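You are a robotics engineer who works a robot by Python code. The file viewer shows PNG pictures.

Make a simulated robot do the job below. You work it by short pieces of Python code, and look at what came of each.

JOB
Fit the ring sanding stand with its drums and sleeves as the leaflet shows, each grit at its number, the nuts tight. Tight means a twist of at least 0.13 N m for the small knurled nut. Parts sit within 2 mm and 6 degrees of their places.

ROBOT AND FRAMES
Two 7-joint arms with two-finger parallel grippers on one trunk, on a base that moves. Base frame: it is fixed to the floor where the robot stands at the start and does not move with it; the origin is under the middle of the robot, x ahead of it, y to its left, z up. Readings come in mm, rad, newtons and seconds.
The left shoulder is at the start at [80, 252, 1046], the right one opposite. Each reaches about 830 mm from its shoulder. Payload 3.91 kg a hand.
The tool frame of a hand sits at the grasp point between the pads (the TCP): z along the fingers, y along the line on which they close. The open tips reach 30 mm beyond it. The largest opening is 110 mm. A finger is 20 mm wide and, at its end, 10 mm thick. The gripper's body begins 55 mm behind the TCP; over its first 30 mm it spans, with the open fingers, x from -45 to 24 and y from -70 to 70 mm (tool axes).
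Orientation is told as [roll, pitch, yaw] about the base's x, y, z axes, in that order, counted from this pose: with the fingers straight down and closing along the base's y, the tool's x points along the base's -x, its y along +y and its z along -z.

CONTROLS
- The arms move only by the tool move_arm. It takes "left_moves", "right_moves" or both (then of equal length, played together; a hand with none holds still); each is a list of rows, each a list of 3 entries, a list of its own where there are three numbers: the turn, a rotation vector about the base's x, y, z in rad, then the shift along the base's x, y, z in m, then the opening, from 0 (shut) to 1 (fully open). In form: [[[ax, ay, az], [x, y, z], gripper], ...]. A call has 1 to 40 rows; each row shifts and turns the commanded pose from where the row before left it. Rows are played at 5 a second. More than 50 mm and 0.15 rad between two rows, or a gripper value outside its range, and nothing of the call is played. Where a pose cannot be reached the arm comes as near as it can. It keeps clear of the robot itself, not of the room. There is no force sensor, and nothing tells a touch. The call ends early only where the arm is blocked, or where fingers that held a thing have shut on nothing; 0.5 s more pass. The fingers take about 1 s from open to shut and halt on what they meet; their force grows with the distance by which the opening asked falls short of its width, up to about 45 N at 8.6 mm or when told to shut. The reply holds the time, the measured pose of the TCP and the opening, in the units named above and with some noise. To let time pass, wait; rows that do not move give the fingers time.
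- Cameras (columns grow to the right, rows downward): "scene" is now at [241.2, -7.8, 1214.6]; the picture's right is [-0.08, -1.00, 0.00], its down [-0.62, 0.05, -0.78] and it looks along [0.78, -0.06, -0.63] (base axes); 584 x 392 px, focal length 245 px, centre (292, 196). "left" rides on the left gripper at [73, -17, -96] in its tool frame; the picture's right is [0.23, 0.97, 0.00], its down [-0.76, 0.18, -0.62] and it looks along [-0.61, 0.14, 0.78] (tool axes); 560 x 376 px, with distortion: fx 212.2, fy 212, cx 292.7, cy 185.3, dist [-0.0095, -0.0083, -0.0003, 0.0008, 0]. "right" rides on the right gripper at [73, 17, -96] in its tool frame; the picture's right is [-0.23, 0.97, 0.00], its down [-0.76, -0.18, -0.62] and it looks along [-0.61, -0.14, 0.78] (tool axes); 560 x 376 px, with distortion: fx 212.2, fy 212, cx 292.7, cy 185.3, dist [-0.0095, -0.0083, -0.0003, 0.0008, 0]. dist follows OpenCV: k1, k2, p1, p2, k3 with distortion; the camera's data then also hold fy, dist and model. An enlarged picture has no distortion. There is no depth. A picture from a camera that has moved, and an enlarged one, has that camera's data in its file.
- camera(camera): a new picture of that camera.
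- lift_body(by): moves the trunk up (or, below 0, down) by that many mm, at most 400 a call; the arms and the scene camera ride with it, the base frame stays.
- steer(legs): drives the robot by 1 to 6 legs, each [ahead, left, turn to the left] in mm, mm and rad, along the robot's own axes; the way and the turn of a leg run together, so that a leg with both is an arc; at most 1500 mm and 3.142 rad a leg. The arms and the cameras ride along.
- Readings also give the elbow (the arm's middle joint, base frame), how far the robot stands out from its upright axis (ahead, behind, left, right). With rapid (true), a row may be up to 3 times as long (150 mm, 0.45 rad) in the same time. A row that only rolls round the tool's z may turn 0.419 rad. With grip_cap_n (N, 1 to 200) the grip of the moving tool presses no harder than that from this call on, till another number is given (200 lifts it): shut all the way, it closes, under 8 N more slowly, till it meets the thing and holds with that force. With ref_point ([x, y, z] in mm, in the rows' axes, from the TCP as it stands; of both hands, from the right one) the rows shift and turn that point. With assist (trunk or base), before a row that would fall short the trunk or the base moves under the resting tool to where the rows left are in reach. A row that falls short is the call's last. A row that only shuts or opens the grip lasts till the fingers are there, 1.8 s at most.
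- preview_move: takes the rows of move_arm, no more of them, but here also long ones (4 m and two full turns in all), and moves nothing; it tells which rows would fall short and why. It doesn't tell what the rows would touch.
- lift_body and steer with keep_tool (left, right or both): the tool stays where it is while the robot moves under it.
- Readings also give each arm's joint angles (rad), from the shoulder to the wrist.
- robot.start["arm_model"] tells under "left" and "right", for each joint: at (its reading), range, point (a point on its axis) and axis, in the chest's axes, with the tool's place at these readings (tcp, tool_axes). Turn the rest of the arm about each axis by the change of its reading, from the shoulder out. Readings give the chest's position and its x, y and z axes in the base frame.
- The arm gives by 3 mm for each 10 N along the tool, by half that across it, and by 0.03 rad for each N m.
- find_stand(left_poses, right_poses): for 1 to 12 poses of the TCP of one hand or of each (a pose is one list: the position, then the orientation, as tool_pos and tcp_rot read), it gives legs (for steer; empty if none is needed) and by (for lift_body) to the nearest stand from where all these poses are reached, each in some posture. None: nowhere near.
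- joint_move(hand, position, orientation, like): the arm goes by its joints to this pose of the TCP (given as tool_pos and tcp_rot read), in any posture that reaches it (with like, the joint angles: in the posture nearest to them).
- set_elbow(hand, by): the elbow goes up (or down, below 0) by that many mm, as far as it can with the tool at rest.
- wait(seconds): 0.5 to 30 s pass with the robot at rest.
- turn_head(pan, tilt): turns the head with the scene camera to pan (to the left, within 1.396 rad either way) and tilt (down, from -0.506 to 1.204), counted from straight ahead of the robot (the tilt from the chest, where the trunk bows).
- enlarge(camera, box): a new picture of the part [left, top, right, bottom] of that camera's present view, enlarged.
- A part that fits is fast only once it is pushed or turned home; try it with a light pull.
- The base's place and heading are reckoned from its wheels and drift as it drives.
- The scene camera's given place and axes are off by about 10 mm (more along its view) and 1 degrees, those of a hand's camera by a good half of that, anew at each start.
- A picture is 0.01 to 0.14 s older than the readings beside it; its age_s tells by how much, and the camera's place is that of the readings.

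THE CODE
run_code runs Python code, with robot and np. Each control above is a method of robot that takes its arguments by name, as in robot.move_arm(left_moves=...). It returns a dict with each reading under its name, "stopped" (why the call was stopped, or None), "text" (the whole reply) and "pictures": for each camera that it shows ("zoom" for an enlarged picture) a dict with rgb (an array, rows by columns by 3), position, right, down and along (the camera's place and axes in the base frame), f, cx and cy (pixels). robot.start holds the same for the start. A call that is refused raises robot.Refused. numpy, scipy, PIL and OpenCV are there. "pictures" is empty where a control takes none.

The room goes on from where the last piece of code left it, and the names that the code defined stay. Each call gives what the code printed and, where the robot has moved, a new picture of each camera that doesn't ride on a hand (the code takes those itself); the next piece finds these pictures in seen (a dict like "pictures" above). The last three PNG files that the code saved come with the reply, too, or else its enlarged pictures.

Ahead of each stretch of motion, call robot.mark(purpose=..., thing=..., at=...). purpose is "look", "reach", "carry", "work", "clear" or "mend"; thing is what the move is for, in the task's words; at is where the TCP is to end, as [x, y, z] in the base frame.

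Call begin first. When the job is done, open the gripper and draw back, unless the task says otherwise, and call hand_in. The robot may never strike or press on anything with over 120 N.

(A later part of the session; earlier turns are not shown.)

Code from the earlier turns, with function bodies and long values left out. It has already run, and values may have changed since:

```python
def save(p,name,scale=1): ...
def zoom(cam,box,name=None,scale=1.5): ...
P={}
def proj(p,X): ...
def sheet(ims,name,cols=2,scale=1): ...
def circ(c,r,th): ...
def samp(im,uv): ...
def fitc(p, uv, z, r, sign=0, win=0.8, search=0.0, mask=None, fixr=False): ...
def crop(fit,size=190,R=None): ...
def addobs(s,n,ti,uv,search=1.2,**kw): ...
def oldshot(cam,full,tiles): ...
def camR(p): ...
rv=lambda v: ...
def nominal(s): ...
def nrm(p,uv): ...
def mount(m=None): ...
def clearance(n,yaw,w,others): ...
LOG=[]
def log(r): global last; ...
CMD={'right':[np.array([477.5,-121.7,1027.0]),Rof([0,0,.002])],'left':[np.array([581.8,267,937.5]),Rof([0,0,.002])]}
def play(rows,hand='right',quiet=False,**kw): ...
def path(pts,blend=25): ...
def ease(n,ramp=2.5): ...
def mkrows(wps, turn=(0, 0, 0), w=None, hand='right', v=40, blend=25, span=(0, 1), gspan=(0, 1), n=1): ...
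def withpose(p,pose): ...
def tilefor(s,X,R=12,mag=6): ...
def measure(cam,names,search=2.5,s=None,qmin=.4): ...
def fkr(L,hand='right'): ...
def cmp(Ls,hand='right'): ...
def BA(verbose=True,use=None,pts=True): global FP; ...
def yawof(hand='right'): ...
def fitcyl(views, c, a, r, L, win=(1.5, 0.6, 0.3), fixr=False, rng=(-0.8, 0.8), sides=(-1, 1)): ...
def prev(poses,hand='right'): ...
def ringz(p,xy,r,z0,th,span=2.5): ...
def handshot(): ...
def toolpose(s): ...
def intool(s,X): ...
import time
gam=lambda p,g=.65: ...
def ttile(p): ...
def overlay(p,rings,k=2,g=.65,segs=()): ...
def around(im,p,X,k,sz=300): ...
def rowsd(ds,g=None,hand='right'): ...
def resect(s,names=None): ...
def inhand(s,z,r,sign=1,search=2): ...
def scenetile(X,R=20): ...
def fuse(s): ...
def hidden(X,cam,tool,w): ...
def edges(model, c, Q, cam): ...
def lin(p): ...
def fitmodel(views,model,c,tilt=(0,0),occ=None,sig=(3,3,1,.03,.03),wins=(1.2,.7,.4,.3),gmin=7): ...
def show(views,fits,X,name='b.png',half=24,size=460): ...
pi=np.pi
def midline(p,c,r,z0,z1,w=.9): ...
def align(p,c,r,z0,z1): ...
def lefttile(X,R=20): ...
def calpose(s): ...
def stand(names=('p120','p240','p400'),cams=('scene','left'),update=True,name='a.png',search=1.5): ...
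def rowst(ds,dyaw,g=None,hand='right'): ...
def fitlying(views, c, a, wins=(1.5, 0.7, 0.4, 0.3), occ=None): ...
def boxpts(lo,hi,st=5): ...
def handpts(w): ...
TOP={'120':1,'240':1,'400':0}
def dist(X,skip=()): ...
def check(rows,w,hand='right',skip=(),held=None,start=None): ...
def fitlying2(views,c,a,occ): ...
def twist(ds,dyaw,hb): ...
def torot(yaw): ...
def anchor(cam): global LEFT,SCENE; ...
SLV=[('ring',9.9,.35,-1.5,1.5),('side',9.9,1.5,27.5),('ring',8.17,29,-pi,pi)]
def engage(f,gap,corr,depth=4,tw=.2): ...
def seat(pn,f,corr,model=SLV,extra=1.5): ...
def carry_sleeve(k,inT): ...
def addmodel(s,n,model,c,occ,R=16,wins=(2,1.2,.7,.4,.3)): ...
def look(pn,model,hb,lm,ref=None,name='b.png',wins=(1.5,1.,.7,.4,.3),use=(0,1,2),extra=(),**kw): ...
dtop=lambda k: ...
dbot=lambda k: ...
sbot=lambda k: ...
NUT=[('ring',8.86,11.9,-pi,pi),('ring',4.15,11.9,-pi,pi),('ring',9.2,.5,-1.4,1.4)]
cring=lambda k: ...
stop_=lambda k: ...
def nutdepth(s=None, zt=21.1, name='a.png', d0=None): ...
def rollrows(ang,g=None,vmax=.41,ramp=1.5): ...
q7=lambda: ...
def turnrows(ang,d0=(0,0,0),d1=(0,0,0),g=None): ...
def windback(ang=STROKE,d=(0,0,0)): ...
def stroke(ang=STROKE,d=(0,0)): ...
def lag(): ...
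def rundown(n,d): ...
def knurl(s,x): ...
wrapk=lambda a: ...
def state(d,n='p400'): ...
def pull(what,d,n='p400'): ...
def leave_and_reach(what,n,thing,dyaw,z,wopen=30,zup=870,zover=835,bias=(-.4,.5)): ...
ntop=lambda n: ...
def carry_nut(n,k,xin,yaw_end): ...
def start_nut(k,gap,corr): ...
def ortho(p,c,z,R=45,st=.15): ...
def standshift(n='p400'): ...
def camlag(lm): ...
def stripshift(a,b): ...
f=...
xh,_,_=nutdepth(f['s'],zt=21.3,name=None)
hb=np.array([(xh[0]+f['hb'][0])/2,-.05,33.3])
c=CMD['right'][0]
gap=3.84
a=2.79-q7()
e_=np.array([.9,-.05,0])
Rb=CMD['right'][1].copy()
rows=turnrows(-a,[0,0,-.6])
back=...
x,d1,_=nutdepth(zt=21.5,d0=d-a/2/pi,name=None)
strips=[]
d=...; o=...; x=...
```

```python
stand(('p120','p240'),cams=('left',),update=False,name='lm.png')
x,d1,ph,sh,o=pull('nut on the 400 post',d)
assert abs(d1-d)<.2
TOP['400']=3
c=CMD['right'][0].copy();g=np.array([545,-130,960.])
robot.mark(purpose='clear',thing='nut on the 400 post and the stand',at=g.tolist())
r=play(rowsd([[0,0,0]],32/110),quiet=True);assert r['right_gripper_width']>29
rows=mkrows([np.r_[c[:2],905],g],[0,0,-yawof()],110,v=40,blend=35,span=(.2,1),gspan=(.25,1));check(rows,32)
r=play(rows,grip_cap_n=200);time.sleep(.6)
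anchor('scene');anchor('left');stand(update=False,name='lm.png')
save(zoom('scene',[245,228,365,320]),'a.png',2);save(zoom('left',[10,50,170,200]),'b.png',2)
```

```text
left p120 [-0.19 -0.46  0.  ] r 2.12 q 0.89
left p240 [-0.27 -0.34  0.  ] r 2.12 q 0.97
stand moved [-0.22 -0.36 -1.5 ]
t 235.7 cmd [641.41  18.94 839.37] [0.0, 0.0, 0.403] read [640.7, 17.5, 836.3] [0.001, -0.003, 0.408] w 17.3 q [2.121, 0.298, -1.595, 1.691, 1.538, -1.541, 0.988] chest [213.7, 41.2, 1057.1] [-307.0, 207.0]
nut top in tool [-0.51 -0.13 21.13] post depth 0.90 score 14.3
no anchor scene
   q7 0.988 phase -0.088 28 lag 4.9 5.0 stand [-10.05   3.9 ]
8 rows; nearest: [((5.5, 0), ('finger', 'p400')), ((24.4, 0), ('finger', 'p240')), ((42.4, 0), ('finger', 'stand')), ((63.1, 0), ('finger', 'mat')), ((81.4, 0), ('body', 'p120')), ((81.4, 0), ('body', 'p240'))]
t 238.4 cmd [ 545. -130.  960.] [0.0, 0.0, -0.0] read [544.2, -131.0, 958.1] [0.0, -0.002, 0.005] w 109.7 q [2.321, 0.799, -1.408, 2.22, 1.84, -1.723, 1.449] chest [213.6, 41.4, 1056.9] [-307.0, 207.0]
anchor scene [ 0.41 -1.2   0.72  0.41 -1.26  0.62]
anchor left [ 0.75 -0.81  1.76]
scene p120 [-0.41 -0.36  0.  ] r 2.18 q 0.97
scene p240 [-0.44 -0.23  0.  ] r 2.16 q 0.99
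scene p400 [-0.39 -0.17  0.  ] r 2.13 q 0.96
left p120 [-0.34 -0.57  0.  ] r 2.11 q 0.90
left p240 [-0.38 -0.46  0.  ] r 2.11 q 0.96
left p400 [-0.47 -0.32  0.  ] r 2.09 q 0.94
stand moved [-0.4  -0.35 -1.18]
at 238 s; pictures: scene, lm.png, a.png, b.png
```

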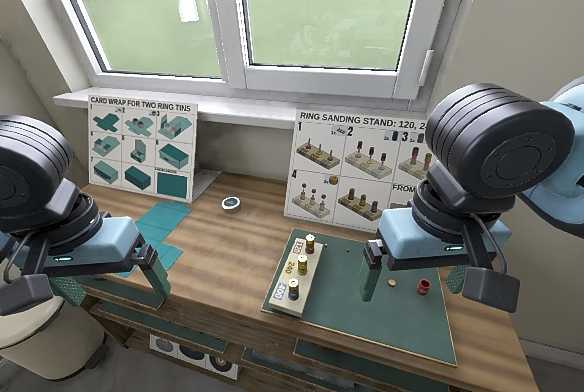

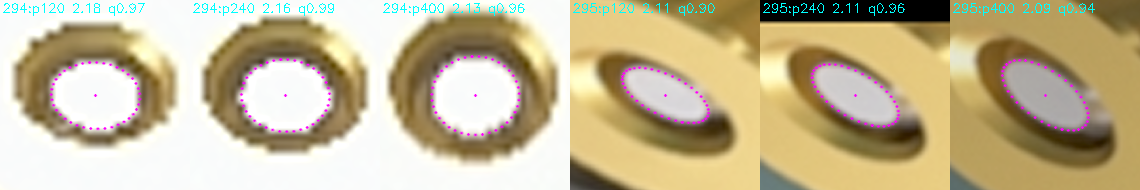

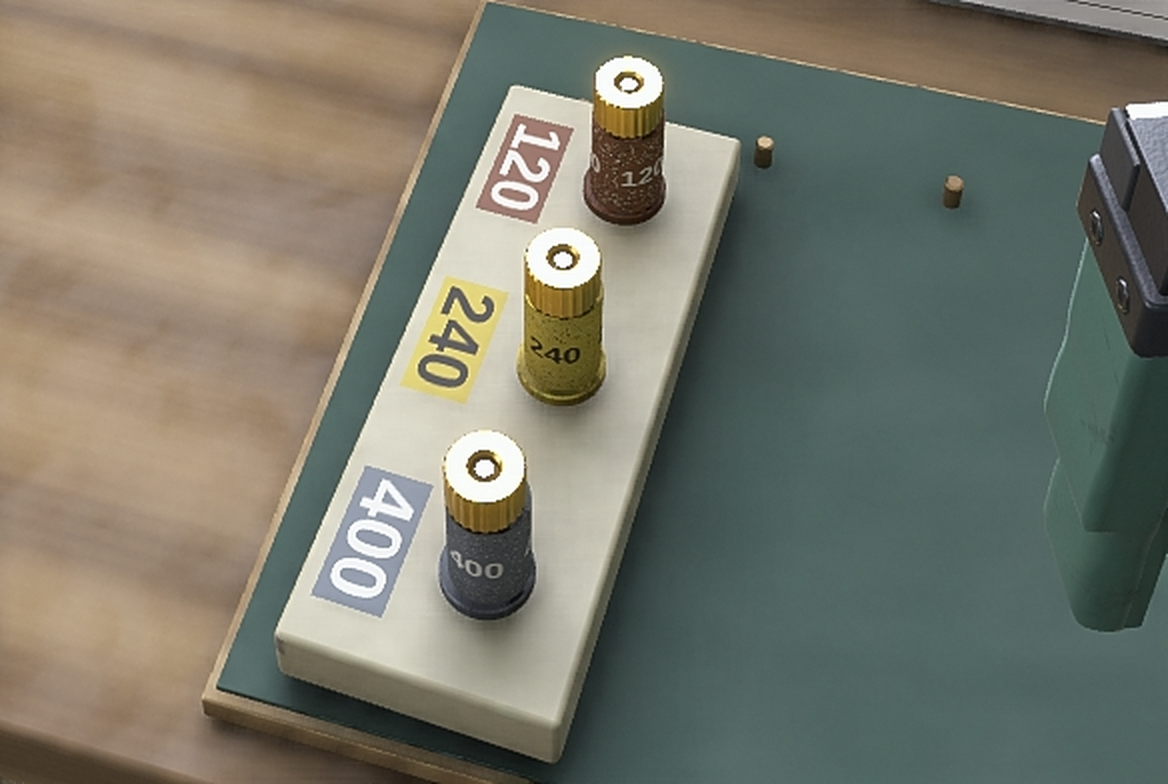

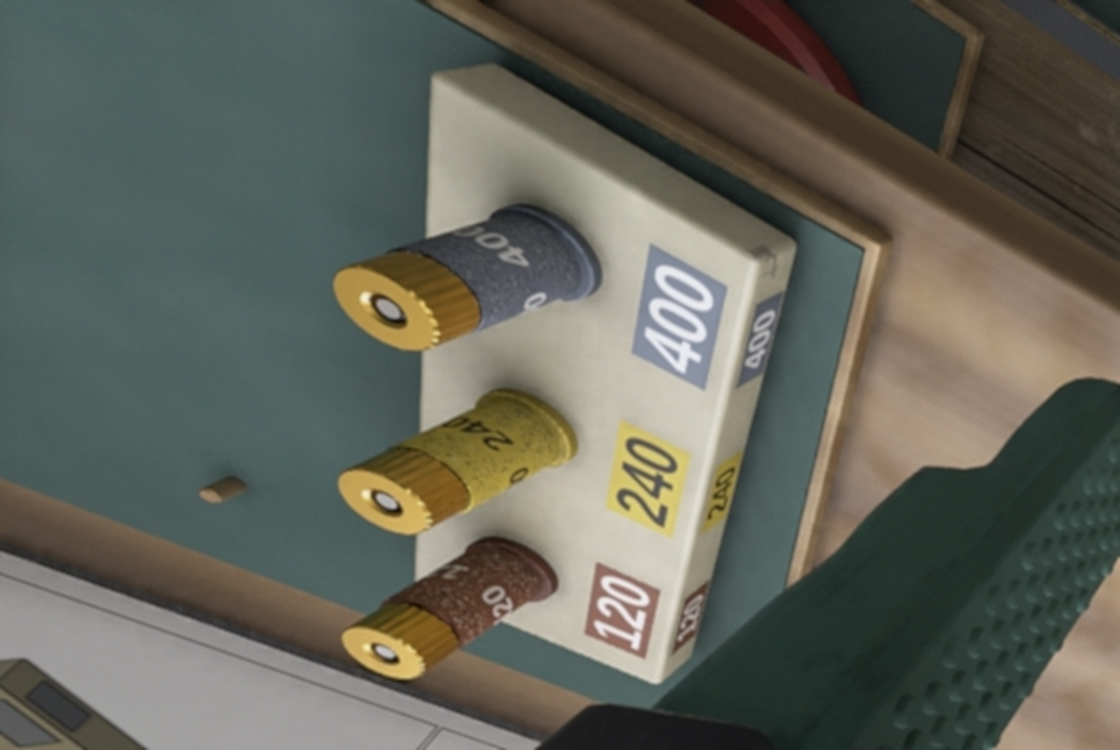

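```python
stand(name='lm.png')
for k in('120','240','400'):
    C=P['c'+k];X=C+[0,0,20];V=[scenetile(X,24),lefttile(X,32)]
    n=fitmodel(V,NUT[:2],C+[0,0,30.3]);sv=fitmodel(V,SLV[:2],C+[0,0,.3])
    print(k,'nut',n['c']-C,np.degrees(n['tilt']),'sleeve',sv['c']-C,np.degrees(sv['tilt']))
s,_=measure('scene',['s60'],2);print('60 sleeve',s['obs']['s60']['c']-P['s60'])
```

```text
scene p120 [-0.42 -0.36  0.  ] r 2.18 q 0.97
scene p240 [-0.44 -0.24  0.  ] r 2.16 q 0.98
scene p400 [-0.39 -0.17  0.  ] r 2.13 q 0.94
left p120 [-0.33 -0.57  0.  ] r 2.11 q 0.90
left p240 [-0.38 -0.46  0.  ] r 2.11 q 0.96
left p400 [-0.47 -0.32  0.  ] r 2.10 q 0.97
stand moved [-0.4  -0.35 -1.19]
120 nut [-0.57  0.13 31.09] [-0.18 -0.65] sleeve [ 1.27 -0.44 -1.91] [0.16 0.45]
240 nut [ 0.    0.09 30.44] [-0.1  -0.46] sleeve [-0.93 -0.09 -0.62] [0.02 0.3 ]
400 nut [-0.39  0.19 30.85] [ 0.07 -0.38] sleeve [-0.4  -0.33 -1.27] [ 0.17 -1.28]
60 sleeve [0.02 0.   0.  ]
at 238 s; pictures: lm.png
```

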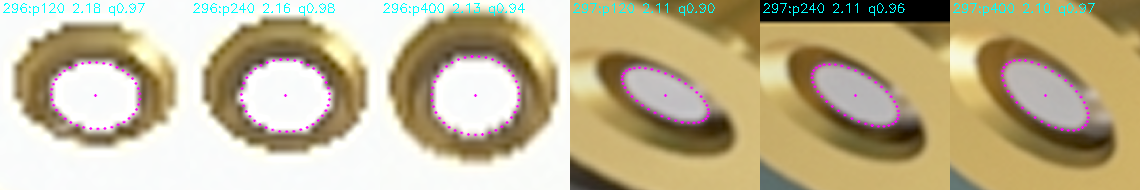

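Request:
hand_in()

```text
Handed in.
```

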